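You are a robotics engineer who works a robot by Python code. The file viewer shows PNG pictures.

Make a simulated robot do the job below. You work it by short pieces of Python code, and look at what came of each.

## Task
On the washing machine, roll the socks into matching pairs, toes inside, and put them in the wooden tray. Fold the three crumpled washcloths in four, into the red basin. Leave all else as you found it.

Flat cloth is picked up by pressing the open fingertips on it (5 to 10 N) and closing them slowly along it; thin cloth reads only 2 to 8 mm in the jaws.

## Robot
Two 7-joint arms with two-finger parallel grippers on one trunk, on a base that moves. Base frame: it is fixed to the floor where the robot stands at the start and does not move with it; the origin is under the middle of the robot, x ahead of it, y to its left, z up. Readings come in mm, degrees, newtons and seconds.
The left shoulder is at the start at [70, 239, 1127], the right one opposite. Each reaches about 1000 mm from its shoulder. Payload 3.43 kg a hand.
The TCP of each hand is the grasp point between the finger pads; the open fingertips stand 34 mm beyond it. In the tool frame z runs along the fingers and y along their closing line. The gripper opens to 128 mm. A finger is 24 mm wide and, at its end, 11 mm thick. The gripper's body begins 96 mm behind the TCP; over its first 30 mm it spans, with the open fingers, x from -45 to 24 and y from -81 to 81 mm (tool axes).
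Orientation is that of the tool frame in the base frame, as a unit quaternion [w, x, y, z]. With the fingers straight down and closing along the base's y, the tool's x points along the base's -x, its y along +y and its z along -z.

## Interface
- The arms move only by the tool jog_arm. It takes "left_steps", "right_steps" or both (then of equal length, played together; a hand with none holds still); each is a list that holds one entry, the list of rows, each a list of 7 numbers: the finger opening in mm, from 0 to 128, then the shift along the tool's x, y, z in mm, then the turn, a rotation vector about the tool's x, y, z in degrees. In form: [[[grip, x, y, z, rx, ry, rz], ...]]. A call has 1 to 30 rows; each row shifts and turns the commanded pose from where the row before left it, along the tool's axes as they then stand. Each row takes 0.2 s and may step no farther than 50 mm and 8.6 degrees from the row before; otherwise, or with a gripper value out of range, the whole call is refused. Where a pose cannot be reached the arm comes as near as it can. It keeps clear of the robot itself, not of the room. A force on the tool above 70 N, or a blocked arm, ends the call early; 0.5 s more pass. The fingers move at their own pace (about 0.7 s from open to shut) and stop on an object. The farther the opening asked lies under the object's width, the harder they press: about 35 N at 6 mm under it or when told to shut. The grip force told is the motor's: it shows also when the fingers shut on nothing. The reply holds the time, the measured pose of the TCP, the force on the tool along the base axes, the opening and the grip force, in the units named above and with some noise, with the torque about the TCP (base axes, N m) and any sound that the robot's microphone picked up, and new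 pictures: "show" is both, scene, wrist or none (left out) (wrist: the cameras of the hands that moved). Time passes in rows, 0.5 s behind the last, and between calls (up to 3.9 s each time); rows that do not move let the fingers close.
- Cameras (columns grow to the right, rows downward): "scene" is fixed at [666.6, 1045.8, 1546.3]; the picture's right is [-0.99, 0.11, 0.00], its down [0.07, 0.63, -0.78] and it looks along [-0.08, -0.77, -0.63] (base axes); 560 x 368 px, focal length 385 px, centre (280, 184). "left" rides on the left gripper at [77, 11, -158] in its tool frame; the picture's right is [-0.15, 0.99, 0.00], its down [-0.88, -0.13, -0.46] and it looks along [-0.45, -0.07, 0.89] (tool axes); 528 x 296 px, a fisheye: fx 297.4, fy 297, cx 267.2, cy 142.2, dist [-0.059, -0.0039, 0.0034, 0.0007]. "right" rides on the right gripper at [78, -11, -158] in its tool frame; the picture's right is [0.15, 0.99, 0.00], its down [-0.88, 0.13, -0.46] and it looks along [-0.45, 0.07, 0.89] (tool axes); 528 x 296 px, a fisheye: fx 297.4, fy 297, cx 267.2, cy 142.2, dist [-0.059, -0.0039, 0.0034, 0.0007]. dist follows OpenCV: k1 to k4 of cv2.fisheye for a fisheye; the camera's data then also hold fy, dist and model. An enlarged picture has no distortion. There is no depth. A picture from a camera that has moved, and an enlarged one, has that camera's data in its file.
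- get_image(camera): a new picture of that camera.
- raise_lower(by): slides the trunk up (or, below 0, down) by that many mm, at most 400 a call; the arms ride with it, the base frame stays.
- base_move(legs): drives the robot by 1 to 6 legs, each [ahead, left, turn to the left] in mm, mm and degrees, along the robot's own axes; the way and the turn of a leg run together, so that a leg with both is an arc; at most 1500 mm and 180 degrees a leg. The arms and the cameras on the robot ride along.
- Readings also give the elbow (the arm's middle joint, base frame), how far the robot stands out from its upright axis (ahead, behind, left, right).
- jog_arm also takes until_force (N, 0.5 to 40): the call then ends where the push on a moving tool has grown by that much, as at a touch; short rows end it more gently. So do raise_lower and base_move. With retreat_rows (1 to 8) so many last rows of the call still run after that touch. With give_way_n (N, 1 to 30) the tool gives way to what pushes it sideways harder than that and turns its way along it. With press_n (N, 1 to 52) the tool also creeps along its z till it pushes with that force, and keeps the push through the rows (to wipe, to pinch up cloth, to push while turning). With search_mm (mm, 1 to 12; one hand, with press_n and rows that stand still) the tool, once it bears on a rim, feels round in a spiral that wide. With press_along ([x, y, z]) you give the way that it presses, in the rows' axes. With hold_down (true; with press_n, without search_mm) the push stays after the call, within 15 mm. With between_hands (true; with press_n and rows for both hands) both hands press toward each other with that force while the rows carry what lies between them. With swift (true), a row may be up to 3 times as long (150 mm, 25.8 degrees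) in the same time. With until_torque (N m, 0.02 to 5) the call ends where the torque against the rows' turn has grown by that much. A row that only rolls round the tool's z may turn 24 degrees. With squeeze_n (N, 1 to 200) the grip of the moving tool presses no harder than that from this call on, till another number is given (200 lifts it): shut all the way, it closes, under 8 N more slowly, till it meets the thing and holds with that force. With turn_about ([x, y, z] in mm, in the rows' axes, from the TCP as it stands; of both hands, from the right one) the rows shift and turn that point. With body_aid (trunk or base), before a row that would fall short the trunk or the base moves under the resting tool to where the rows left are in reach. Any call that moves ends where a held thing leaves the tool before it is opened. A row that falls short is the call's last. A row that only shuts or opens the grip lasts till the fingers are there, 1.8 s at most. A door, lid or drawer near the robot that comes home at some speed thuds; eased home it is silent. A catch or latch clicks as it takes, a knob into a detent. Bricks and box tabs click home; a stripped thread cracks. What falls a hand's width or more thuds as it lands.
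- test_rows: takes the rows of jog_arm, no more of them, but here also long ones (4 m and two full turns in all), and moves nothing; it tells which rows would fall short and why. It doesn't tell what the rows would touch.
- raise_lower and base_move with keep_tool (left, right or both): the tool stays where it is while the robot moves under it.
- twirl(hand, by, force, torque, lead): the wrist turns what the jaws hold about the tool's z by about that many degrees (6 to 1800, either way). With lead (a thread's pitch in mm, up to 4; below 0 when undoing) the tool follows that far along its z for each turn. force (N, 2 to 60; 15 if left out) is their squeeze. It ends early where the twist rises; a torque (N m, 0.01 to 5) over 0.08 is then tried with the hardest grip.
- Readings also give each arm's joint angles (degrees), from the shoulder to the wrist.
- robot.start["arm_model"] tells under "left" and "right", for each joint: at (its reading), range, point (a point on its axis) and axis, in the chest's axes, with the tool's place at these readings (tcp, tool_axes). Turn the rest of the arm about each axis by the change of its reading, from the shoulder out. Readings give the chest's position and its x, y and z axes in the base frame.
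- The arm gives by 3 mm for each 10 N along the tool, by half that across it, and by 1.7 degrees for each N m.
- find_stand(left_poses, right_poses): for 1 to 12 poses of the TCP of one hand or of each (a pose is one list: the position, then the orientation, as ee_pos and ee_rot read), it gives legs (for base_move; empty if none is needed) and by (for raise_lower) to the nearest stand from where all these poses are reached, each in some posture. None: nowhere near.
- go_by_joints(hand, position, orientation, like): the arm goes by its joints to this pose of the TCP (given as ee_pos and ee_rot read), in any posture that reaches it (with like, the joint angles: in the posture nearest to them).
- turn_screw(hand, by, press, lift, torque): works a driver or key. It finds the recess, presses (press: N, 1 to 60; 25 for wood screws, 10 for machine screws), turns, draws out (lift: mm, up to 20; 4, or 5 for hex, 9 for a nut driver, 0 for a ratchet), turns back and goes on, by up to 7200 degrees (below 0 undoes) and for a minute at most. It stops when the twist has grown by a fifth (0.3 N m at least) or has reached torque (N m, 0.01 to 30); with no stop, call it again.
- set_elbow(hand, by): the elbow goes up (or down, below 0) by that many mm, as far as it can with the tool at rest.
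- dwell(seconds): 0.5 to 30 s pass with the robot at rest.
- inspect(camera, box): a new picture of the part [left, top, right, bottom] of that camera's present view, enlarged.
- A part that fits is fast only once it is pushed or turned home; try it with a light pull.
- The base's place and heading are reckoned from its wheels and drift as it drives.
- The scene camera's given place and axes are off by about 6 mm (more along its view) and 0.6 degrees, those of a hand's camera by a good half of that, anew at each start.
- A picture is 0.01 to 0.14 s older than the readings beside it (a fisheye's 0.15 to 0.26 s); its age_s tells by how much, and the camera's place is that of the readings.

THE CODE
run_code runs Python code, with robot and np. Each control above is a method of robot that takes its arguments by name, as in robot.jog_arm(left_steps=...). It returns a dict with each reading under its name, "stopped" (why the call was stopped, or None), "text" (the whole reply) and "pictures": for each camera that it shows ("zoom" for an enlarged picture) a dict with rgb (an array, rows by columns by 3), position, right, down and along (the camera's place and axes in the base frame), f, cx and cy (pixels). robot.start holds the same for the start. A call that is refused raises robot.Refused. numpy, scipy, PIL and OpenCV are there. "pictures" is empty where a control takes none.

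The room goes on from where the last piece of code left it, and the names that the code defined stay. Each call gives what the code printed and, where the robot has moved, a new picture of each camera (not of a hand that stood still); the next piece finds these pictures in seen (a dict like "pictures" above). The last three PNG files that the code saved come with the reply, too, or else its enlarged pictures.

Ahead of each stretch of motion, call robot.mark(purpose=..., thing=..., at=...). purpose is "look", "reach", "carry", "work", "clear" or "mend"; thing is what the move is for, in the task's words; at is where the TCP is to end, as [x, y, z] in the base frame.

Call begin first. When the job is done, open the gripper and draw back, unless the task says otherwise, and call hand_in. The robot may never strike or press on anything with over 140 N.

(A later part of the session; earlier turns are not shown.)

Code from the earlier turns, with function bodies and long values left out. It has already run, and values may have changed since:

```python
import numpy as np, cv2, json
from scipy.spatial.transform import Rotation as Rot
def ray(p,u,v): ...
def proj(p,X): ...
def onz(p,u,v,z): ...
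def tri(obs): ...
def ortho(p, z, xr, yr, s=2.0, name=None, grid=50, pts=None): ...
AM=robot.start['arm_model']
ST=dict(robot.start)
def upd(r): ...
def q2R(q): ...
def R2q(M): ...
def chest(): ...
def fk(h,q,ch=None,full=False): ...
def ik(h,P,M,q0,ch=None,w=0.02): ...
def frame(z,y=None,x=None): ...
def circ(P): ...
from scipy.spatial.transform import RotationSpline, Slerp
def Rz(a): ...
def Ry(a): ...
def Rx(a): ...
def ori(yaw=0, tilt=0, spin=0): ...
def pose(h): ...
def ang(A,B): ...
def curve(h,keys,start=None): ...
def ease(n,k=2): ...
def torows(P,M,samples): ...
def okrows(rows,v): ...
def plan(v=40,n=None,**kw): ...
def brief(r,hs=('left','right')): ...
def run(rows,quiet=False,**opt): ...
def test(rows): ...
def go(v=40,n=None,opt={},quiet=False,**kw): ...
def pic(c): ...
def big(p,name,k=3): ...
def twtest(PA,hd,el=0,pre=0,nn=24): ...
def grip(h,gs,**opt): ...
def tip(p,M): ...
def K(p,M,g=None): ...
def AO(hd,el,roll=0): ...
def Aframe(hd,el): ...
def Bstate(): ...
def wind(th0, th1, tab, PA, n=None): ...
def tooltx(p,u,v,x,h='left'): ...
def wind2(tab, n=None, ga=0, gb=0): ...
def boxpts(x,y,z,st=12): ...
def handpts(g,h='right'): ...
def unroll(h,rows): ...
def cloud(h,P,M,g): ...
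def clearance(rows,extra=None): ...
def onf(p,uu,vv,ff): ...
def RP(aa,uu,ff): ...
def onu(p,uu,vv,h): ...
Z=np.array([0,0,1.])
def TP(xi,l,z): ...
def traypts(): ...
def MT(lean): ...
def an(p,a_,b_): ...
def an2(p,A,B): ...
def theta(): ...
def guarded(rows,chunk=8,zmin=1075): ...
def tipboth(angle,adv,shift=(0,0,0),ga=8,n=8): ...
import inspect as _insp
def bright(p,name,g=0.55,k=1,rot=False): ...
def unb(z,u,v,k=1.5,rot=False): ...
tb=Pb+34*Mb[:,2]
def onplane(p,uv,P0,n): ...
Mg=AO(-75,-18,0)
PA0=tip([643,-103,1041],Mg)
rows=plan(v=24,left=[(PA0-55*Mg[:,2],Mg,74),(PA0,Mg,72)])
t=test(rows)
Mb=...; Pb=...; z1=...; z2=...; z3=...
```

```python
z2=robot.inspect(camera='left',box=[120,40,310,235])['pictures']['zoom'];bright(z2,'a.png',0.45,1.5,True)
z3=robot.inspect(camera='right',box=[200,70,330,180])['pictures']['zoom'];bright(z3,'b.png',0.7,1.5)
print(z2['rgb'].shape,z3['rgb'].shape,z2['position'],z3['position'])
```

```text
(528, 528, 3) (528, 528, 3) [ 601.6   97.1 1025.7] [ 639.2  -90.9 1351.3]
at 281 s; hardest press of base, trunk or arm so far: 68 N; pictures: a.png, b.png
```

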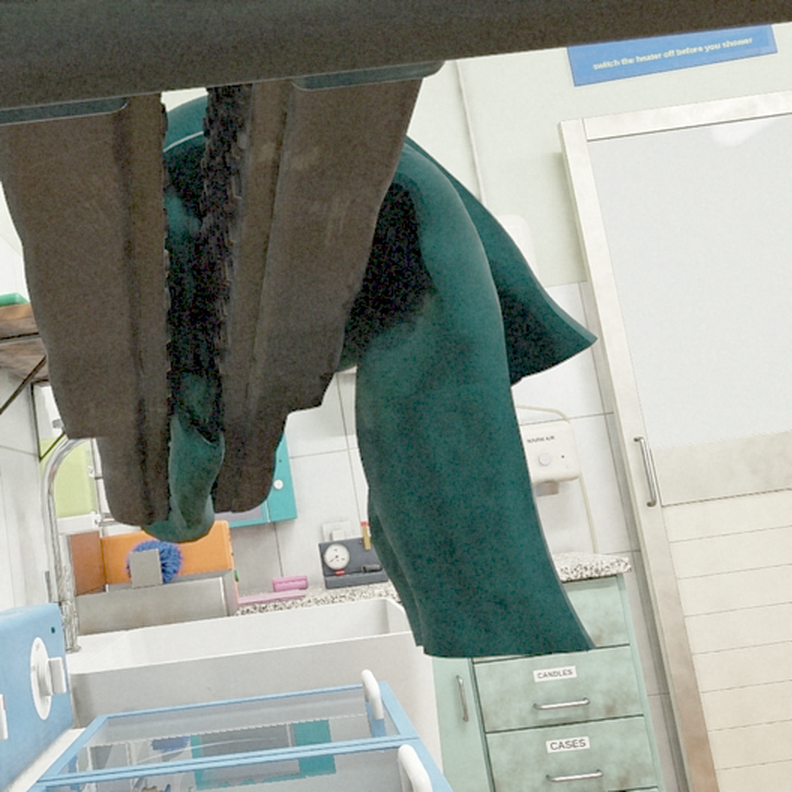

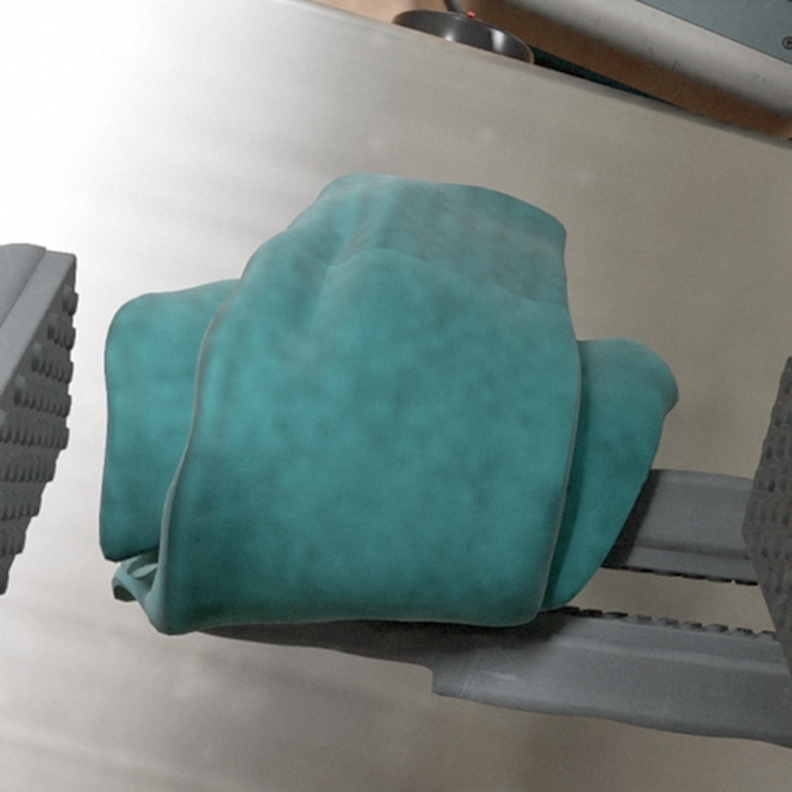

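```python
print('outer cuff +y corner',tri([(z2,*unb(z2,597,341,1.5,True)),(z3,*unb(z3,565,235))]))
for yy in(-40,-55,-70,-100): print(yy,[onplane(z2,unb(z2,*uv,1.5,True),np.array([0,yy,0.]),np.array([0,1.,0])).round() for uv in((595,650),(425,655),(370,520),(470,210),(205,97))])
for zz in(1060,1080,1100): print(zz,[onplane(z3,unb(z3,*uv),np.array([0,0,zz]),Z).round()[:2] for uv in((350,175),(678,395),(110,310),(105,555),(160,630),(540,620))])
```

```text
outer cuff +y corner (array([ 572.1,  -62.6, 1044.3]), [3.5, 3.5])
-40 [array([ 581.,  -40., 1005.]), array([ 601.,  -40., 1006.]), array([ 605.,  -40., 1024.]), array([ 586.,  -40., 1062.]), array([ 618.,  -40., 1085.])]
-55 [array([ 578.,  -55., 1003.]), array([ 601.,  -55., 1004.]), array([ 605.,  -55., 1024.]), array([ 584.,  -55., 1066.]), array([ 620.,  -55., 1092.])]
-70 [array([ 576.,  -70., 1000.]), array([ 601.,  -70., 1002.]), array([ 606.,  -70., 1024.]), array([ 582.,  -70., 1070.]), array([ 622.,  -70., 1098.])]
-100 [array([ 571., -100.,  996.]), array([ 601., -100.,  998.]), array([ 606., -100., 1023.]), array([ 578., -100., 1078.]), array([ 625., -100., 1112.])]
1060 [array([ 583., -102.]), array([597., -37.]), array([ 619., -131.]), array([ 657., -117.]), array([ 666., -104.]), array([641., -45.])]
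1080 [array([ 587., -102.]), array([600., -41.]), array([ 620., -128.]), array([ 656., -115.]), array([ 664., -103.]), array([641., -48.])]
1100 [array([ 591., -101.]), array([603., -44.]), array([ 622., -126.]), array([ 655., -114.]), array([ 662., -102.]), array([641., -51.])]
at 281 s; hardest press of base, trunk or arm so far: 68 N; pictures: none, as the robot has not moved
```

```python
q=ST['right_joint angles']
def ikchain(h,poses,q):
    for P,M in poses:
        q,e=ik(h,np.array(P,float),M,q);print(np.round(P),q,e,fk(h,q,full=True)[2][3].round())
    return q
seq=[([600,-190,1060],AO(100,-5,-20)),([575,-96,1015],AO(100,-5,-15)),([575,-96,1065],AO(100,-5,-55)),([600,-110,1200],AO(98,-12,-120)),([610,-110,1330],AO(98,-22,-180))]
ikchain('right',seq,[110,30,-110,100,40,10,-100])
print()
ikchain('right',seq,[110,30,-110,100,-40,10,-170])
rows=plan(v=40,right=[([620,-170,1160],Slerp([0,1],Rot.from_matrix([pose('right')[1],seq[0][1]]))(0.5).as_matrix(),90),(*seq[0],100)]);print(len(rows['right']),clearance(rows));t=test(rows)
print(AM['right']['range'])
```

```text
[ 600 -190 1060] [  45.6    7.4   20.4  101.9  -76.5  115.  -172. ] 90.7 [ 395. -305.  855.]
[ 575  -96 1015] [  40.7   -0.7   15.1  111.8  -84.6  115.  -172. ] 108.8 [ 374. -242.  825.]
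[ 575  -96 1065] [  44.4   -0.3   14.3   98.4  -82.7  114.1 -160.7] 0.0 [ 393. -244.  845.]
[ 600 -110 1200] [ 62.4   6.4   7.9  91.9 -81.1 111.8 -85.1] 0.0 [ 463. -290.  961.]
[ 610 -110 1330] [ 83.5  10.   -0.9  76.2 -80.6 114.8 -21.9] 0.0 [ 494. -312. 1114.]

[ 600 -190 1060] [  45.6    7.4   20.4  101.9  -76.5  115.  -172. ] 90.7 [ 395. -305.  855.]
[ 575  -96 1015] [  40.7   -0.7   15.1  111.8  -84.6  115.  -172. ] 108.8 [ 374. -242.  825.]
[ 575  -96 1065] [  44.4   -0.3   14.3   98.4  -82.7  114.1 -160.7] 0.0 [ 393. -244.  845.]
[ 600 -110 1200] [ 62.4   6.4   7.9  91.9 -81.1 111.8 -85.1] 0.0 [ 463. -290.  961.]
[ 610 -110 1330] [ 83.5  10.   -0.9  76.2 -80.6 114.8 -21.9] 0.0 [ 494. -312. 1114.]
17 [(39, None, 998), (47, None, 998), (59, None, 998), (71, None, 998), (81, None, 998), (87, None, 998), (87, None, 998), (86, None, 998), (84, None, 998), (79, None, 998), (71, None, 998), (63, None, 998), (56, None, 998), (49, None, 998), (43, None, 998), (39, None, 978), (38, None, 967)]
right hand would fall short: row 12, 13, 14, 15, 16, 17 (row 12: joint 6, 7 at its end (1 is at the shoulder); short by 7.0 mm and 4.0 degrees; another posture of the arm reaches the last pose; with body_aid the robot looks for a place from which the rows are in reach)
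[[-66.0, 170.0], [-23.0, 147.0], [-147.0, 147.0], [2.0, 144.0], [-164.0, 164.0], [-115.0, 115.0], [-172.0, 172.0]]
at 281 s; hardest press of base, trunk or arm so far: 68 N; pictures: scene
```

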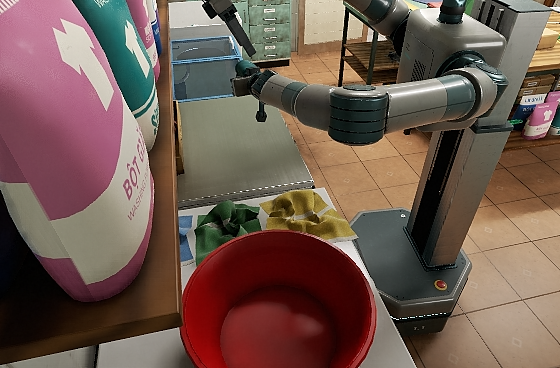

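```python
def iks(h,P,M,n=40,seed=0):
    rg=np.array(AM[h]['range']);rs=np.random.RandomState(seed);out=[]
    for i in range(n):
        q,e=ik(h,np.array(P,float),M,rs.uniform(rg[:,0],rg[:,1]),w=0.005)
        if e<1: out.append((fk(h,q,full=True)[2][3].round(),q.round()))
    out.sort(key=lambda t:-t[0][2]);return out
print(ST['right_joint angles'],ST['right_elbow'])
for P,Mx in (([575,-96,1015],AO(100,-5,-15)),([575,-96,1015],AO(100,-5,165)),([610,-110,1330],AO(98,-22,-180))):
    print(P)
    for e,q in iks('right',P,Mx,24): print('  ',e,q)
```

```text
[128.1, -3.9, -146.4, 44.5, -17.5, 114.6, -166.7] [422.0, -192.0, 1370.0]
[575, -96, 1015]
   [ 403. -483. 1247.] [ -66.  143.   34.   97. -142.  -62. -119.]
   [ 382. -532. 1168.] [ 100.   47. -120.   97. -164.  -54. -101.]
   [ 382. -532. 1168.] [ 100.   47. -120.   97. -164.  -54. -101.]
   [ 365. -548. 1089.] [ 82.  51. -93.  97.  -6.  53.  98.]
   [ 360. -548. 1056.] [ 75.  50. -82.  97. -14.  54. 105.]
   [ 358. -547. 1047.] [ 73.  50. -79.  97. -17.  54. 108.]
   [ 356. -545. 1033.] [ 70.  50. -74.  97. -20.  55. 111.]
   [ 345. -435.  864.] [ 41.  29. -20.  97. 120. -80. -38.]
   [ 346. -413.  850.] [ 40.  25. -15.  97. 117. -84. -36.]
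   [ 350. -371.  831.] [ 39.  19.  -7.  97. 111. -92. -33.]
   [ 369. -242.  820.] [  40.   -1.   15.   97.   96. -115.  -27.]
   [ 365. -270.  817.] [  39.    4.   10.   97.   99. -110.  -28.]
[575, -96, 1015]
   [ 411. -459. 1271.] [ -63.  147.   27.   97. -135.  -66.   56.]
   [ 405. -480. 1251.] [ 114.   37. -147.   97. -141.  -63.   60.]
   [ 388. -520. 1196.] [ 106.   44. -129.   97.   24.   56. -107.]
   [ 382. -532. 1168.] [ 100.   47. -120.   97. -164.  -54.   79.]
   [ 367. -548. 1100.] [ 85.  50. -97.  97.  -3.  53. -84.]
   [ 351. -531.  987.] [ 60.  47. -59.  97. -31.  59. -60.]
   [ 350. -532.  987.] [ 60.  47. -59.  97. -31.  59. -60.]
   [ 349. -524.  969.] [ 57.  45. -53.  97. 144. -61. 123.]
   [ 348. -521.  961.] [ 55.  44. -51.  97. -37.  62. -55.]
   [ 346. -507.  937.] [ 51.  42. -43.  97. 137. -65. 129.]
   [ 345. -498.  925.] [ 49.  40. -40.  97. -45.  67. -49.]
   [ 345. -494.  920.] [ 48.  39. -38.  97. -47.  68. -48.]
   [ 345. -486.  909.] [ 47.  38. -35.  97. -49.  70. -46.]
   [ 344. -459.  882.] [ 43.  33. -27.  97. 125. -75. 138.]
   [ 347. -408.  847.] [ 40.  24. -14.  97. -64.  85. -36.]
   [ 347. -409.  847.] [ 40.  25. -15.  97. -64.  85. -36.]
   [ 369. -242.  820.] [  40.   -1.   15.   97.   96. -115.  153.]
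[610, -110, 1330]
   [ 317. -426. 1427.] [ 144.   28. -147.   76. -151.  -76.   89.]
   [ 327. -452. 1400.] [ -40.  147.   44.   76. -161.  -73.   96.]
   [ 330. -459. 1391.] [ 139.   34. -132.   76. -164.  -73.   98.]
   [ 335. -466. 1380.] [ 137.   36. -128.   76.   12.   72.  -79.]
   [ 338. -472. 1371.] [-45. 143.  56.  76.  10.  72. -77.]
   [ 371. -494. 1300.] [120.  41. -96.  76. -12.  72. -60.]
   [ 377. -494. 1288.] [-62. 139.  89.  76. 164. -73. 122.]
   [ 415. -480. 1218.] [102.  38. -62.  76. -36.  79. -43.]
   [ 416. -479. 1217.] [102.  38. -62.  76. 144. -80. 137.]
   [ 418. -478. 1214.] [101.  38. -60.  76. -37.  80. -42.]
   [ 423. -473. 1205.] [ 99.  37. -56.  76. -40.  81. -41.]
   [ 441. -451. 1175.] [ 94.  33. -44.  76. 131. -87. 145.]
   [ 442. -450. 1173.] [ 93.  32. -43.  76. -49.  87. -35.]
   [ 446. -444. 1167.] [ 92.  32. -40.  76. -51.  88. -34.]
   [ 479. -371. 1124.] [ 85.  19. -16.  76. -69. 104. -25.]
   [ 490. -334. 1116.] [ 84.  13.  -6.  76. -76. 111. -23.]
   [ 494. -311. 1114.] [  84.   10.   -1.   76.   99. -115.  158.]
at 281 s; hardest press of base, trunk or arm so far: 68 N; pictures: none, as the robot has not moved
```

```python
Me=AO(98,0,172);aB=Me[:,2]
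TipE=np.array([577.,-64,1008])
pre=tip(TipE-75*aB,Me)
mid=Slerp([0,1],Rot.from_matrix([pose('right')[1],Me]))
rows=plan(v=36,right=[([612,-165,1130],mid(0.55).as_matrix(),84),(pre+[0,0,6],Me,84)]);print(len(rows['right']),clearance(rows));t=test(rows)
if 'every row' in t['text']:
    robot.mark(purpose='mend',thing='teal socks, flat grip on both cuffs',at=list(pre))
    r=run(rows);print(ST['right_elbow'])
    pr=pic('right');bright(pr,'a.png',0.7,2)
    z3=robot.inspect(camera='right',box=[160,20,360,210])['pictures']['zoom'];bright(z3,'b.png',0.6,1.5)
    z2=robot.inspect(camera='left',box=[100,20,310,235])['pictures']['zoom'];bright(z2,'c.png',0.45,1.5,True)
```

```text
16 [(39, None, 998), (47, None, 998), (58, None, 998), (69, None, 998), (70, None, 998), (68, None, 998), (65, None, 998), (60, None, 998), (55, None, 998), (45, None, 998), (32, None, 998), (16, None, 998), (11, None, 998), (16, None, 980), (24, None, 957), (28, None, 945)]
right hand would fall short: row 2, 3, 4, 5, 6, 7, 8 (row 2: joint 3, 6 at its end (1 is at the shoulder); short by 10.0 mm and 6.0 degrees; another posture of the arm reaches the last pose; with body_aid the robot looks for a place from which the rows are in reach)
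at 281 s; hardest press of base, trunk or arm so far: 68 N; pictures: scene
```

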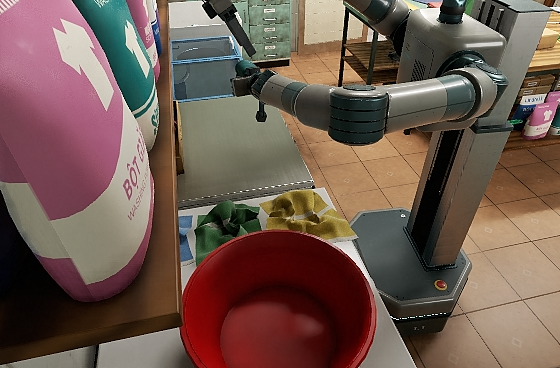

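```python
def dirv(hd,el): return np.array([np.cos(np.radians(hd))*np.cos(np.radians(el)),np.sin(np.radians(hd))*np.cos(np.radians(el)),np.sin(np.radians(el))])
M1=frame(dirv(110,-68),x=[-0.8,0.55,0.3])
M2=frame(dirv(95,-30),x=[-0.25,0.4,0.9])
pre=tip(TipE-80*aB,Me)
rows=plan(v=40,right=[([612,-135,1160],M1,84),([596,-192,1075],M2,84),(pre+[0,0,4],Me,84)]);print(len(rows['right']),clearance(rows));t=test(rows)
if 'every row' in t['text'] and min(c[0] for c in clearance(rows))>20:
    robot.mark(purpose='mend',thing='teal socks, flat grip on both cuffs',at=list(pre))
    r=run(rows);print(ST['right_elbow'])
    pr=pic('right');bright(pr,'a.png',0.7,2)
    z3=robot.inspect(camera='right',box=[160,20,360,210])['pictures']['zoom'];bright(z3,'b.png',0.6,1.5)
    z2=robot.inspect(camera='left',box=[100,20,310,235])['pictures']['zoom'];bright(z2,'c.png',0.45,1.5,True)
```

```text
19 [(37, None, 998), (40, None, 998), (46, None, 998), (50, None, 998), (56, None, 998), (64, None, 998), (73, None, 998), (74, None, 998), (70, None, 998), (63, None, 998), (53, None, 998), (48, None, 998), (45, None, 998), (41, None, 998), (36, None, 998), (34, None, 998), (35, None, 979), (34, None, 955), (33, None, 943)]
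every row is in reach
t=285.9 stopped=None
 right: pos [593.7, -176.4, 1010.8] F [0.7, 2.3, 1.4] grip 83.2/0.1 q [93.6, 53.6, -114.2, 90.2, 13.1, 64.4, -106.1]
  >> right joints allow a turn about the tool's z of: [290.0, -130.0] | hardest press of base, trunk or arm so far: 68 N | stops so far: 1
[349.0, -566.0, 1134.0]
at 286 s; hardest press of base, trunk or arm so far: 68 N; pictures: scene, right, a.png, b.png, c.png
```

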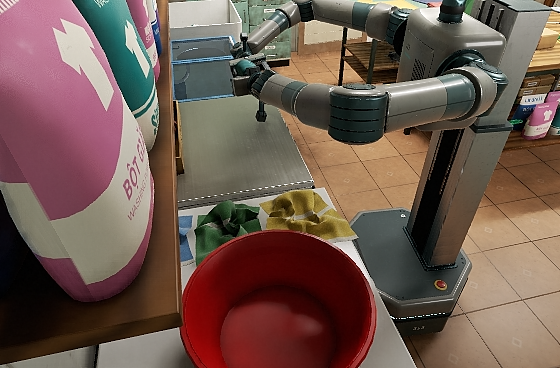

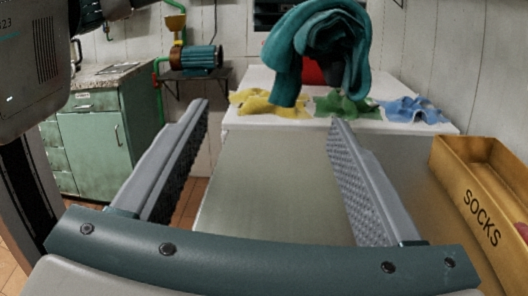

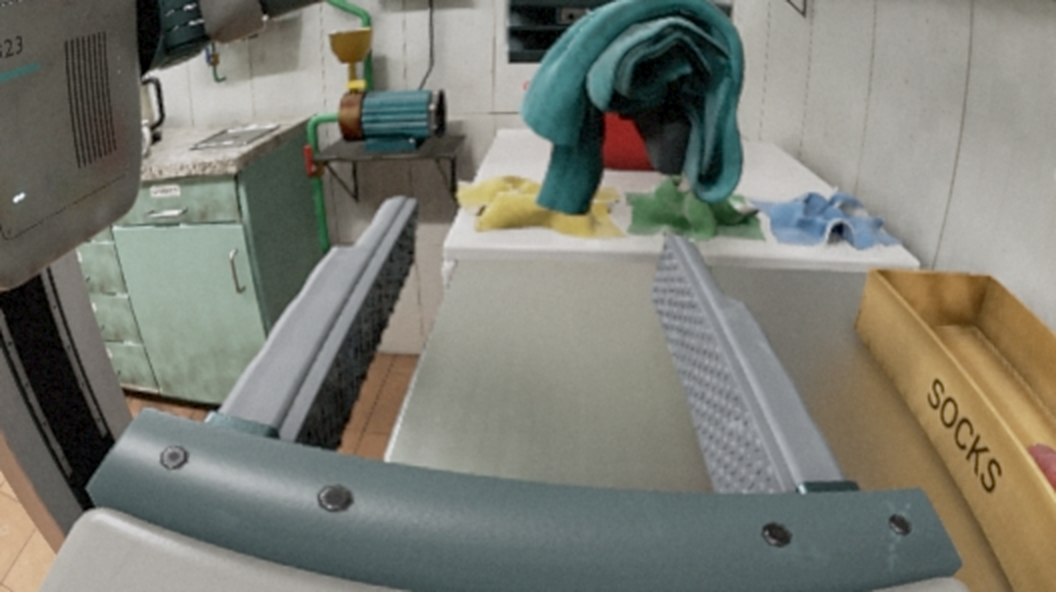

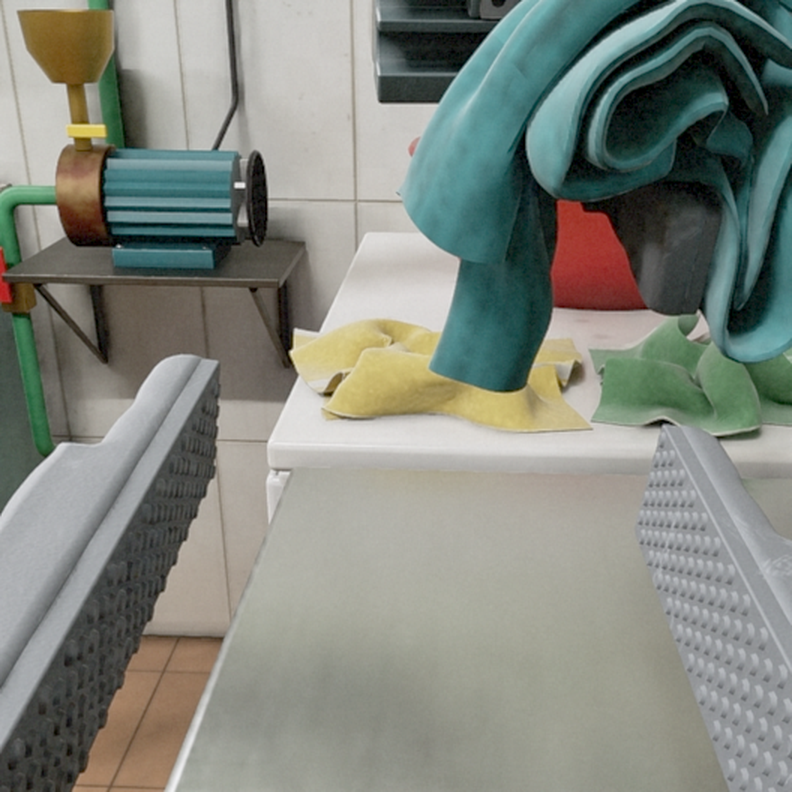

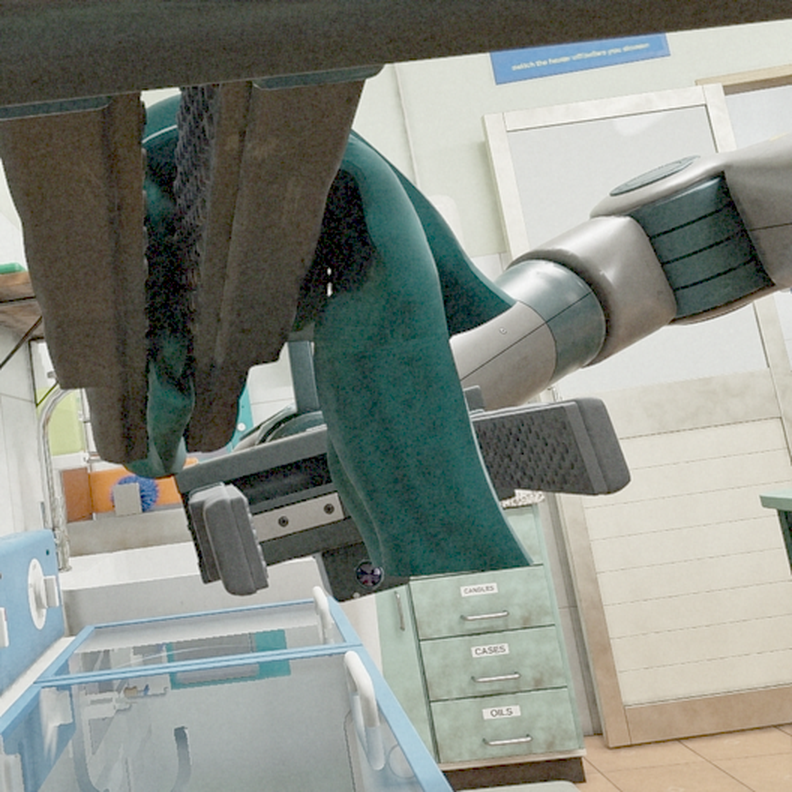

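```python
print('inner +y corner',tri([(z2,*unb(z2,532,567,1.5,True)),(z3,*unb(z3,430,368))]))
print('outer +y corner',tri([(z2,*unb(z2,515,303,1.5,True)),(z3,*unb(z3,400,192))]))
print('inner far',tri([(z2,*unb(z2,375,572,1.5,True)),(z3,*unb(z3,522,388))]))
for yy in(-80,-95,-110,-125): print(yy,[onplane(z3,unb(z3,*uv),np.array([0,yy,0.]),np.array([0,1.,0])).round()[[0,2]] for uv in((505,262),(545,195),(527,140),(522,388),(552,280),(675,314))])
Pa,Ma=pose('left');print([ (Pa+34*Ma[:,2]+s*Ma[:,1]+12*Ma[:,0]).round() for s in(-14,14)],proj(z3,Pa+34*Ma[:,2]-9*Ma[:,1]+12*Ma[:,0])*1.5,proj(z3,Pa+34*Ma[:,2]+9*Ma[:,1]+12*Ma[:,0])*1.5)
```

```text
inner +y corner (array([576.3, -68.7, 999.1]), [3.4, 3.4])
outer +y corner (array([ 569.6,  -60.9, 1043.2]), [1.8, 1.8])
inner far (array([ 602. ,  -86.8, 1000. ]), [2.9, 2.9])
-80 [array([ 599., 1029.]), array([ 607., 1045.]), array([ 603., 1057.]), array([605., 997.]), array([ 610., 1025.]), array([ 641., 1018.])]
-95 [array([ 600., 1033.]), array([ 608., 1048.]), array([ 603., 1059.]), array([ 605., 1003.]), array([ 611., 1029.]), array([ 639., 1023.])]
-110 [array([ 601., 1036.]), array([ 608., 1051.]), array([ 604., 1061.]), array([ 606., 1008.]), array([ 611., 1033.]), array([ 638., 1027.])]
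-125 [array([ 602., 1040.]), array([ 609., 1053.]), array([ 605., 1063.]), array([ 606., 1014.]), array([ 611., 1037.]), array([ 636., 1031.])]
[array([ 629., -107., 1029.]), array([ 656., -100., 1029.])] [655.91892076 299.0559384 ] [735.75321359 297.52069946]
at 286 s; hardest press of base, trunk or arm so far: 68 N; pictures: none, as the robot has not moved
```

```python
fB=np.array([aB[1],-aB[0],0])
def scoop(x,z,g,ph,ys=-85,ext=27):
    n=-np.cos(np.radians(ph))*fB+np.sin(np.radians(ph))*Z
    Mx=AO(98,0,180-ph);c=np.array([x,ys,z])+g/2*n
    return (tip(c+ext*aB,Mx),Mx,g)
keys=[scoop(622,1007,84,8,ext=-10),scoop(620,1007,82,8,ext=24),scoop(606,1010,72,15),scoop(594,1026,60,28),scoop(583,1048,42,42),scoop(578,1057,24,45)]
rows=plan(v=16,right=keys);print(len(rows['right']),clearance(rows));t=test(rows)
if 'every row' in t['text']:
    robot.mark(purpose='mend',thing='teal socks, flat grip on both cuffs',at=list(keys[-1][0]))
    r=run(rows);print(ST['right_elbow'])
    z3=robot.inspect(camera='right',box=[170,10,370,200])['pictures']['zoom'];bright(z3,'b.png',0.6,1.5)
    z2=robot.inspect(camera='left',box=[100,40,310,255])['pictures']['zoom'];bright(z2,'c.png',0.45,1.5,True)
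```

```text
17 [(26, None, 942), (16, None, 942), (11, None, 943), (11, None, 944), (10, None, 944), (13, None, 942), (14, None, 943), (13, None, 944), (10, None, 947), (7, None, 950), (6, None, 954), (7, None, 958), (5, None, 962), (6, None, 966), (8, None, 970), (13, None, 972), (13, None, 974)]
every row is in reach
t=289.9 stopped=None
 right: pos [570.0, -92.7, 1065.9] F [0.8, 3.0, -0.1] grip 24.4/0.0 q [105.1, 48.3, -122.3, 101.5, 24.5, 52.7, -73.8]
  >> right joints allow a turn about the tool's z of: [260.0, -170.0] | hardest press of base, trunk or arm so far: 68 N | stops so far: 1
[369.0, -541.1, 1193.0]
at 290 s; hardest press of base, trunk or arm so far: 68 N; pictures: scene, right, b.png, c.png
```

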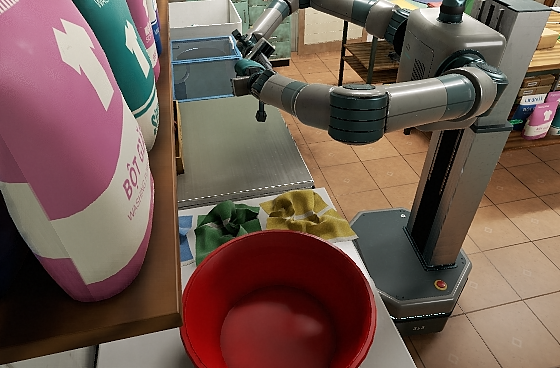

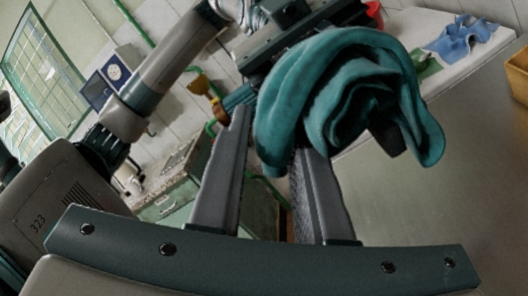

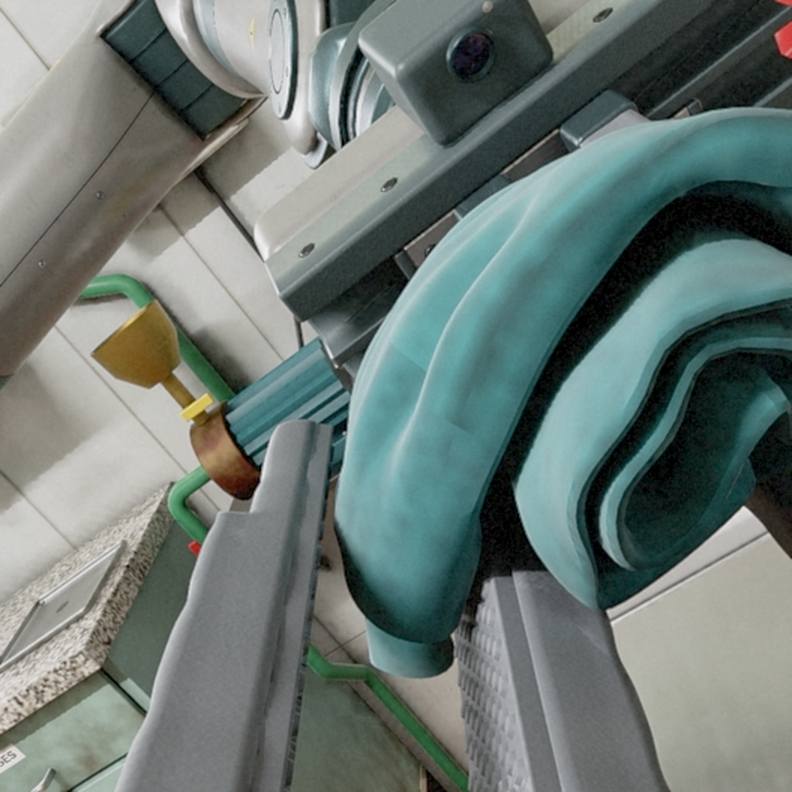

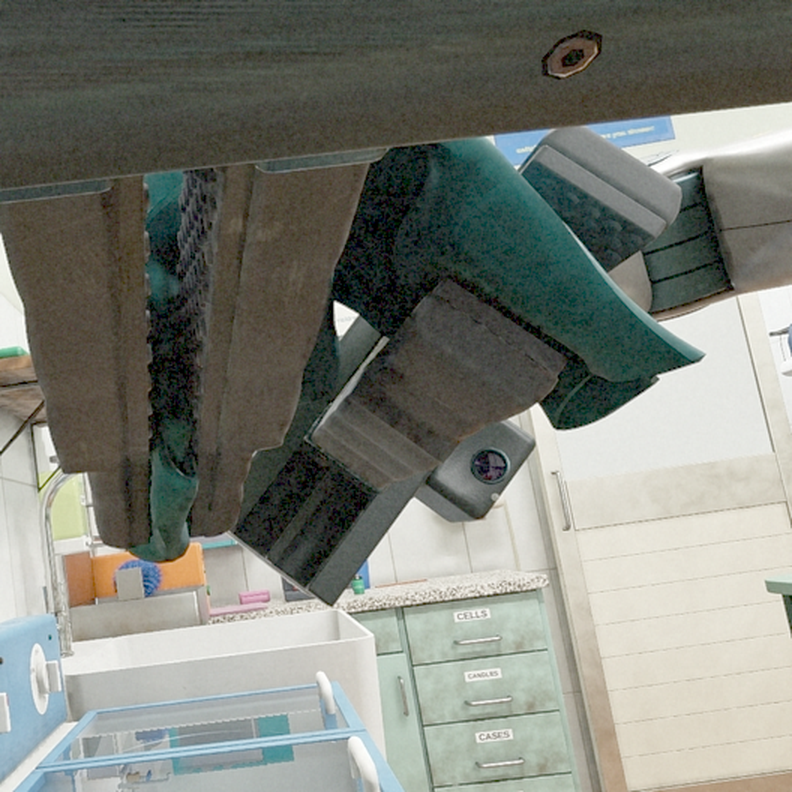

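```python
r=run({'right':[[0,0,0,0.1,0,0,0]]},squeeze_n=25)
if 2.5<ST['right_grip_width']<12:
    Pa,Ma=pose('left');Pb,Mb=pose('right')
    r=run({'left':[[50,0,0,-3,0,0,0]]},quiet=True)
    Mh=AO(100,-18,0)
    rows=plan(v=34,right=[(Pb+[-6,-8,30],AO(98,-2,112),0),([585,-112,1200],AO(99,-10,50),0),([596,-122,1345],Mh,0)],left=[(Pa-70*Ma[:,2],Ma,64),([575,50,1140],AO(-70,-26,0),70)])
    print(len(rows['left']),clearance(rows));t=test(rows)
    if 'every row' in t['text']:
        robot.mark(purpose='mend',thing='teal socks, hung by the cuffs',at=[596,-122,1345])
        r=run(rows);print(ST['left_elbow'],ST['right_elbow'])
        z2=robot.inspect(camera='left',box=[150,0,380,230])['pictures']['zoom'];bright(z2,'a.png',0.55,1.5,True)
        z1=robot.inspect(camera='scene',box=[195,0,305,100])['pictures']['zoom'];bright(z1,'b.png',0.6,1.5)
```

```text
t=291.6 stopped=None
 right: pos [570.0, -92.7, 1066.2] F [0.9, 2.6, 0.2] grip 4.3/22.0 q [105.4, 48.3, -122.5, 101.6, 24.3, 52.5, -73.2]
  >> right joints allow a turn about the tool's z of: [260.0, -170.0] | hardest press of base, trunk or arm so far: 68 N | stops so far: 1
20 [(4, None, 978), (4, None, 985), (11, None, 995), (21, None, 1006), (31, None, 1009), (38, None, 1013), (45, None, 1016), (53, None, 1020), (62, None, 1026), (72, None, 1032), (83, None, 1039), (95, None, 1047), (108, None, 1055), (123, None, 1063), (139, None, 1071), (156, None, 1080), (175, None, 1090), (194, None, 1099), (207, None, 1106), (214, None, 1109)]
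every row is in reach
t=298.6 stopped=None
 right: pos [594.5, -123.3, 1344.0] F [1.0, 2.8, 0.4] grip 4.0/21.1 q [135.8, 39.1, -123.9, 78.2, 12.7, 72.7, 101.5]
 left: pos [573.8, 50.5, 1139.2] F [1.0, -7.6, -1.4] grip 70.6/0.0 q [128.7, 47.0, -121.4, 121.0, -47.0, 13.3, 156.3]
  >> left joints allow a turn about the tool's z of: [350.0, -110.0] | right joints allow a turn about the tool's z of: [80.0, -320.0] | hardest press of base, trunk or arm so far: 68 N | stops so far: 1
[324.0, 534.0, 1311.0] [327.0, -489.0, 1367.0]
at 299 s; hardest press of base, trunk or arm so far: 68 N; pictures: scene, right, left, a.png, b.png
```

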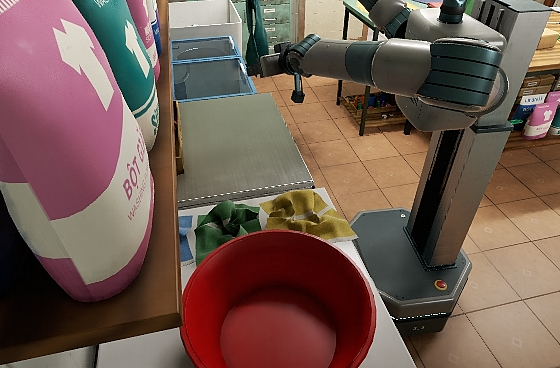

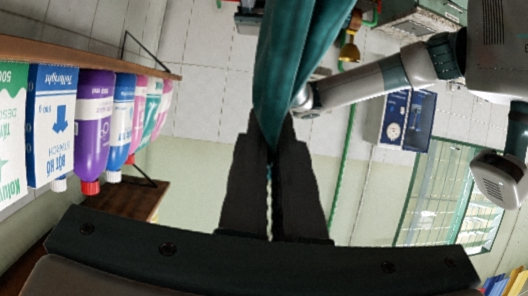

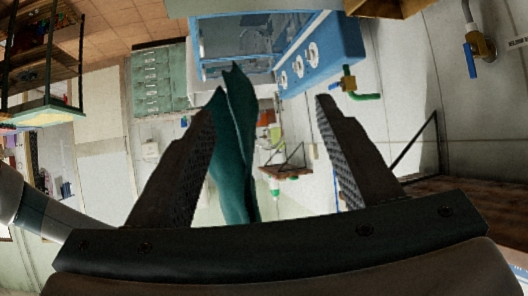

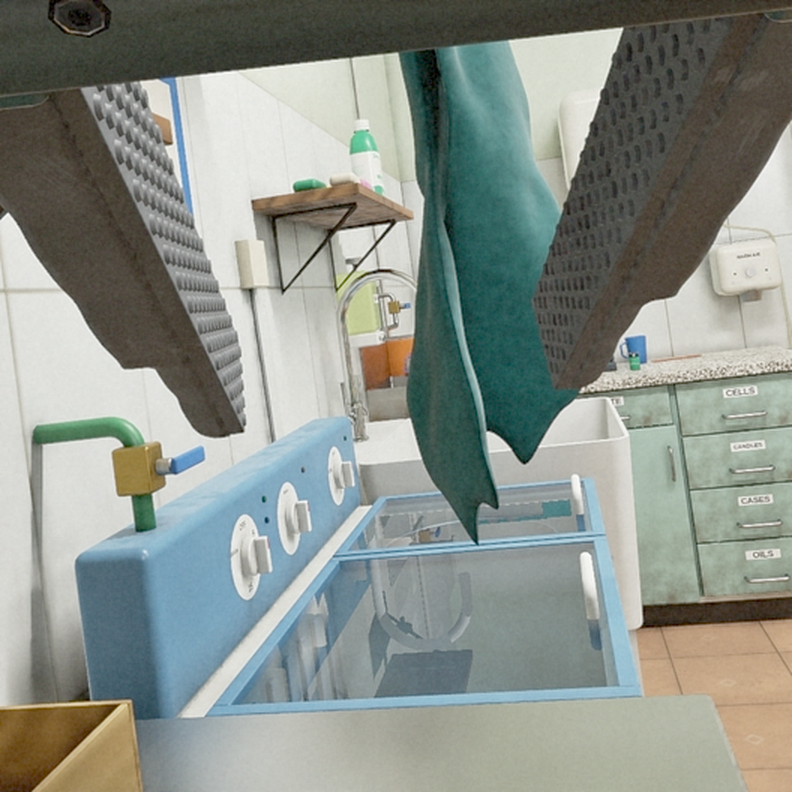

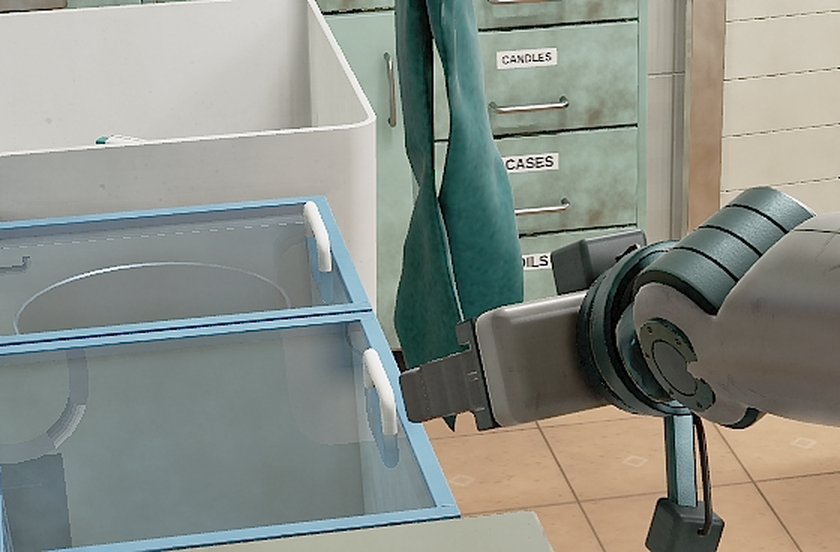

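```python
print('low tip',tri([(z2,*unb(z2,476,543,1.5,True)),(z1,*unb(z1,452,430))]))
print(z2['position'])
for yy in(-30,-60,-90,-120,-150): print(yy,[onplane(z2,unb(z2,*uv,1.5,True),np.array([0,yy,0.]),np.array([0,1.,0])).round()[[0,2]] for uv in((476,543),(498,507),(525,463),(578,392),(410,400),(560,210),(440,200))])
zA1=robot.inspect(camera='left',box=[190,45,285,150])['pictures']['zoom'];bright(zA1,'a.png',0.5,1.5,True)
z1=robot.inspect(camera='scene',box=[232,0,282,62])['pictures']['zoom'];bright(z1,'b.png',0.5,1.8)
z3=robot.inspect(camera='right',box=[200,0,380,190])['pictures']['zoom'];bright(z3,'c.png',0.55,1.3,True)
PAh=pic('left')
```

```text
low tip (array([ 613. , -160.1, 1022.7]), [5.3, 5.3])
[ 523.4  219.6 1137.5]
-30 [array([ 580., 1065.]), array([ 572., 1075.]), array([ 563., 1088.]), array([ 545., 1106.]), array([ 594., 1109.]), array([ 543., 1158.]), array([ 577., 1167.])]
-60 [array([ 587., 1057.]), array([ 578., 1068.]), array([ 568., 1082.]), array([ 548., 1103.]), array([ 603., 1106.]), array([ 545., 1161.]), array([ 583., 1170.])]
-90 [array([ 594., 1048.]), array([ 584., 1060.]), array([ 572., 1076.]), array([ 550., 1099.]), array([ 612., 1102.]), array([ 548., 1163.]), array([ 590., 1174.])]
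-120 [array([ 601., 1039.]), array([ 590., 1053.]), array([ 577., 1069.]), array([ 553., 1095.]), array([ 620., 1099.]), array([ 550., 1166.]), array([ 596., 1177.])]
-150 [array([ 608., 1030.]), array([ 596., 1045.]), array([ 582., 1063.]), array([ 555., 1091.]), array([ 629., 1095.]), array([ 552., 1168.]), array([ 603., 1181.])]
at 302 s; hardest press of base, trunk or arm so far: 68 N; pictures: a.png, b.png, c.png
```

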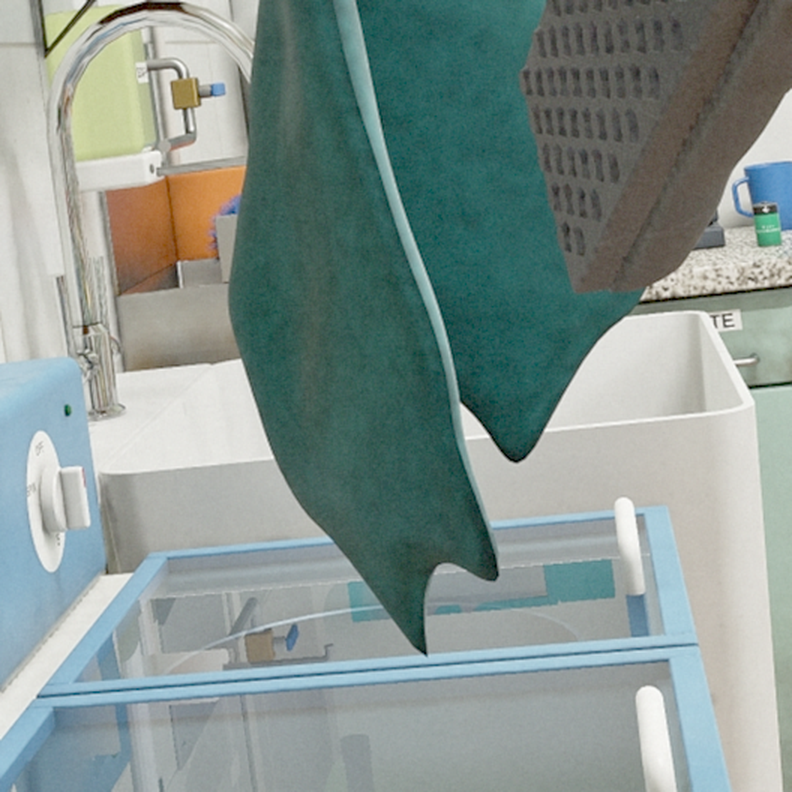

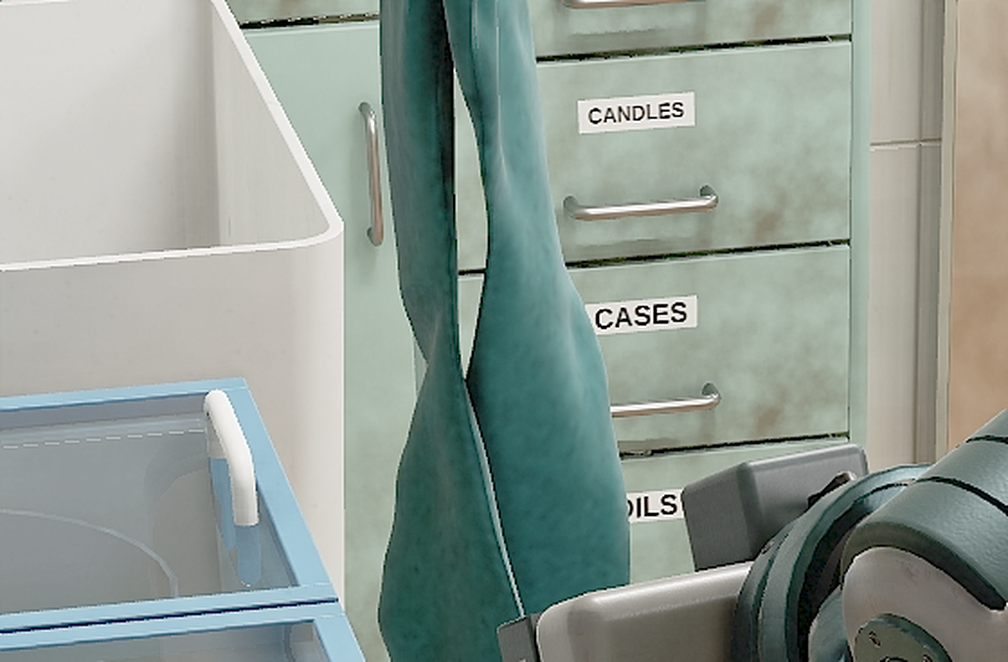

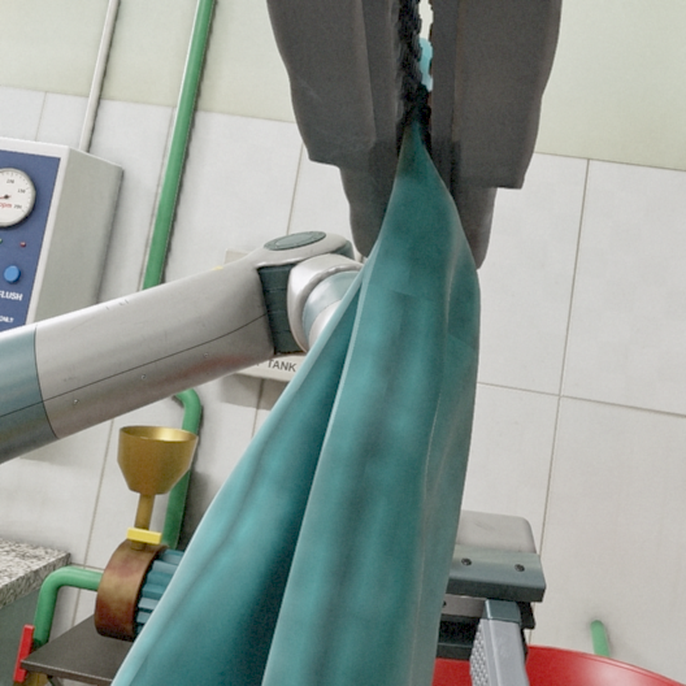

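```python
Pb,Mb=pose('right');piv=Pb+16*Mb[:,2]
Rr=Rz(-30);sh=np.array([12,8,12.])
Pb2=piv+Rr@(Pb-piv)+sh;Mb2=Rr@Mb
rows=plan(v=20,right=[(Pb2,Mb2,0)],left=[([578,18,1135],AO(-71,-26,0),76)]);t=test(rows)
if 'every row' in t['text']:
    robot.mark(purpose='reach',thing='teal toes',at=[578,18,1135])
    r=run(rows);print(ST['left_elbow'],ST['right_elbow'])
    z2=robot.inspect(camera='left',box=[170,20,360,230])['pictures']['zoom'];bright(z2,'a.png',0.55,1.5,True)
    z1=robot.inspect(camera='scene',box=[220,0,290,85])['pictures']['zoom'];bright(z1,'b.png',0.6,1.5)
    print(piv)
```

```text
every row is in reach
t=304.2 stopped=None
 right: pos [598.6, -115.9, 1356.0] F [0.2, 2.1, 1.1] grip 4.0/21.0 q [148.1, 46.6, -126.4, 100.2, -2.7, 34.9, 126.1]
 left: pos [578.4, 18.2, 1134.8] F [0.6, -7.2, -1.2] grip 76.6/0.0 q [127.6, 42.3, -121.3, 119.5, -46.6, 10.6, 157.0]
  >> left joints allow a turn about the tool's z of: [350.0, -120.0] | right joints allow a turn about the tool's z of: [70.0, -350.0] | hardest press of base, trunk or arm so far: 68 N | stops so far: 1
[346.0, 507.0, 1321.0] [252.0, -533.0, 1385.0]
[ 591.84386846 -108.30129022 1339.10268746]
at 304 s; hardest press of base, trunk or arm so far: 68 N; pictures: scene, right, left, a.png, b.png
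```

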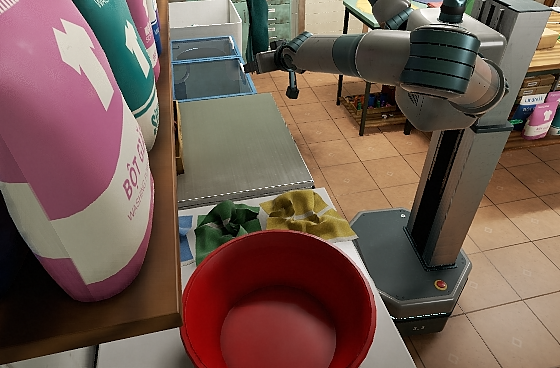

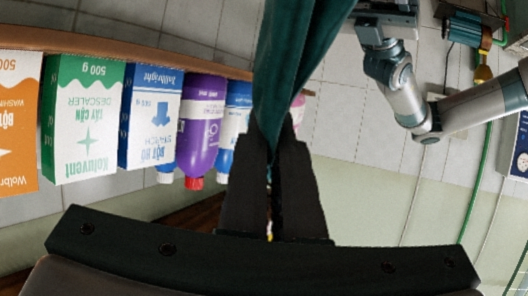

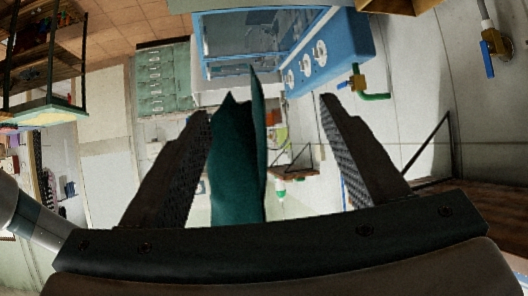

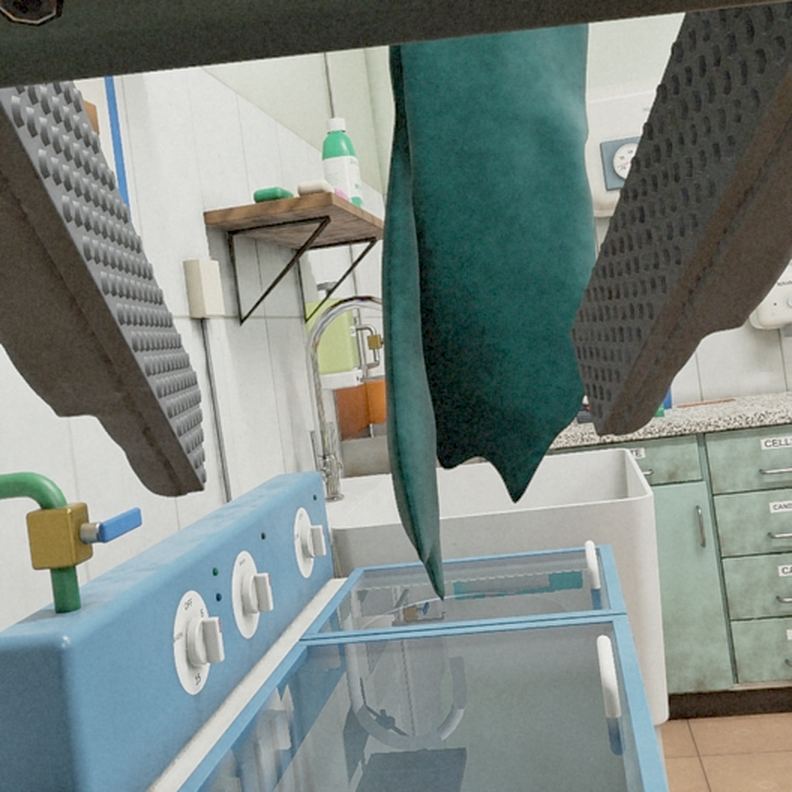

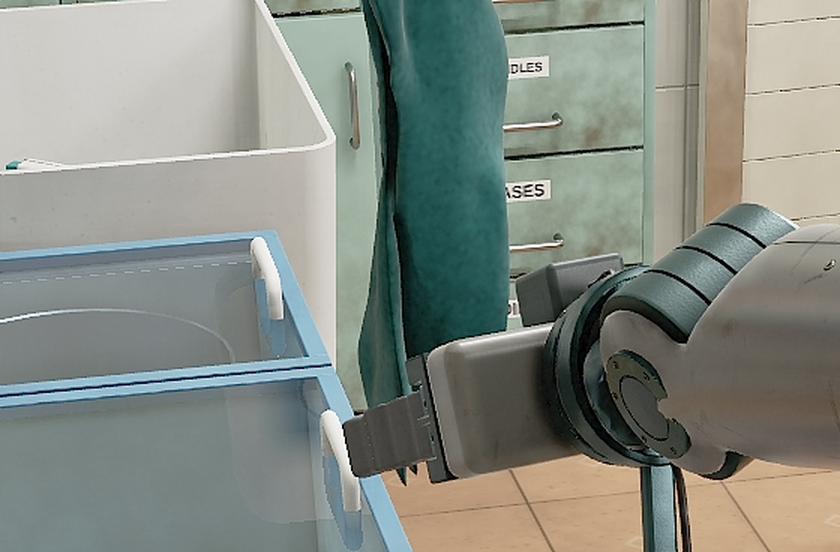

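```python
def movedcam(p,Rr,piv,sh):
    q=dict(p);q['position']=piv+Rr@(np.array(p['position'])-piv)+sh
    for k in('right','down','along'): q[k]=Rr@np.array(p[k])
    return q
c1=movedcam(zA1,Rr,piv,sh)
print('far low',tri([(c1,*unb(zA1,427,655,1.5,True)),(z2,*unb(z2,443,598,1.5,True))]))
print('far other',tri([(c1,*unb(zA1,496,579,1.5,True)),(z2,*unb(z2,438,555,1.5,True))]))
print('near low',tri([(c1,*unb(zA1,517,461,1.5,True)),(z2,*unb(z2,517,500,1.5,True))]))
print('near sole',tri([(c1,*unb(zA1,640,292,1.5,True)),(z2,*unb(z2,585,400,1.5,True))]))
for yy in(-50,-80,-110): print(yy,[onplane(z2,unb(z2,*uv,1.5,True),np.array([0,yy,0.]),np.array([0,1.,0])).round()[[0,2]] for uv in((445,465),(517,500),(585,400),(425,350),(590,200),(410,200))])
print([onplane(z1,unb(z1,*uv),np.array([0,yy,0.]),np.array([0,1.,0])).round() for uv in((406,485),(416,478)) for yy in(-60,-100)])
```

```text
far low (array([ 603.9,  -98.4, 1056.4]), [0.4, 0.4])
far other (array([ 598.5,  -77.5, 1072.6]), [1.5, 1.5])
near low (array([ 580.2, -109. , 1081.4]), [0.2, 0.2])
near sole (array([ 556.3, -104.2, 1107.6]), [1.5, 1.5])
-50 [array([ 587., 1102.]), array([ 570., 1092.]), array([ 551., 1114.]), array([ 588., 1130.]), array([ 544., 1159.]), array([ 586., 1166.])]
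-80 [array([ 594., 1098.]), array([ 575., 1087.]), array([ 554., 1111.]), array([ 595., 1129.]), array([ 546., 1163.]), array([ 593., 1171.])]
-110 [array([ 601., 1094.]), array([ 580., 1081.]), array([ 557., 1109.]), array([ 602., 1129.]), array([ 547., 1166.]), array([ 600., 1175.])]
[array([ 628.,  -60., 1072.]), array([ 627., -100., 1055.]), array([ 623.,  -60., 1075.]), array([ 622., -100., 1058.])]
at 304 s; hardest press of base, trunk or arm so far: 68 N; pictures: none, as the robot has not moved
```

```python
Mh=AO(102,-2,0);piv=np.array([606.,-140,1346])
rows=plan(v=20,right=[(piv-16*Mh[:,2],Mh,0)]);t=test(rows)
if 'every row' in t['text']:
    robot.mark(purpose='mend',thing='teal socks, hung flat on each other',at=list(piv-16*Mh[:,2]))
    r=run(rows);print(ST['right_elbow'])
    z2=robot.inspect(camera='left',box=[170,20,360,230])['pictures']['zoom'];bright(z2,'a.png',0.55,1.5,True)
    z1=robot.inspect(camera='scene',box=[220,0,290,85])['pictures']['zoom'];bright(z1,'b.png',0.6,1.5)
```

```text
every row is in reach
t=306.7 stopped=None
 right: pos [609.8, -155.2, 1346.6] F [0.2, 4.2, 1.2] grip 4.0/20.9 q [120.2, 45.4, -105.7, 76.5, 13.2, 73.0, 102.3]
  >> right joints allow a turn about the tool's z of: [90.0, -320.0] | hardest press of base, trunk or arm so far: 68 N | stops so far: 1
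[354.0, -523.0, 1284.0]
at 307 s; hardest press of base, trunk or arm so far: 68 N; pictures: scene, right, a.png, b.png
```

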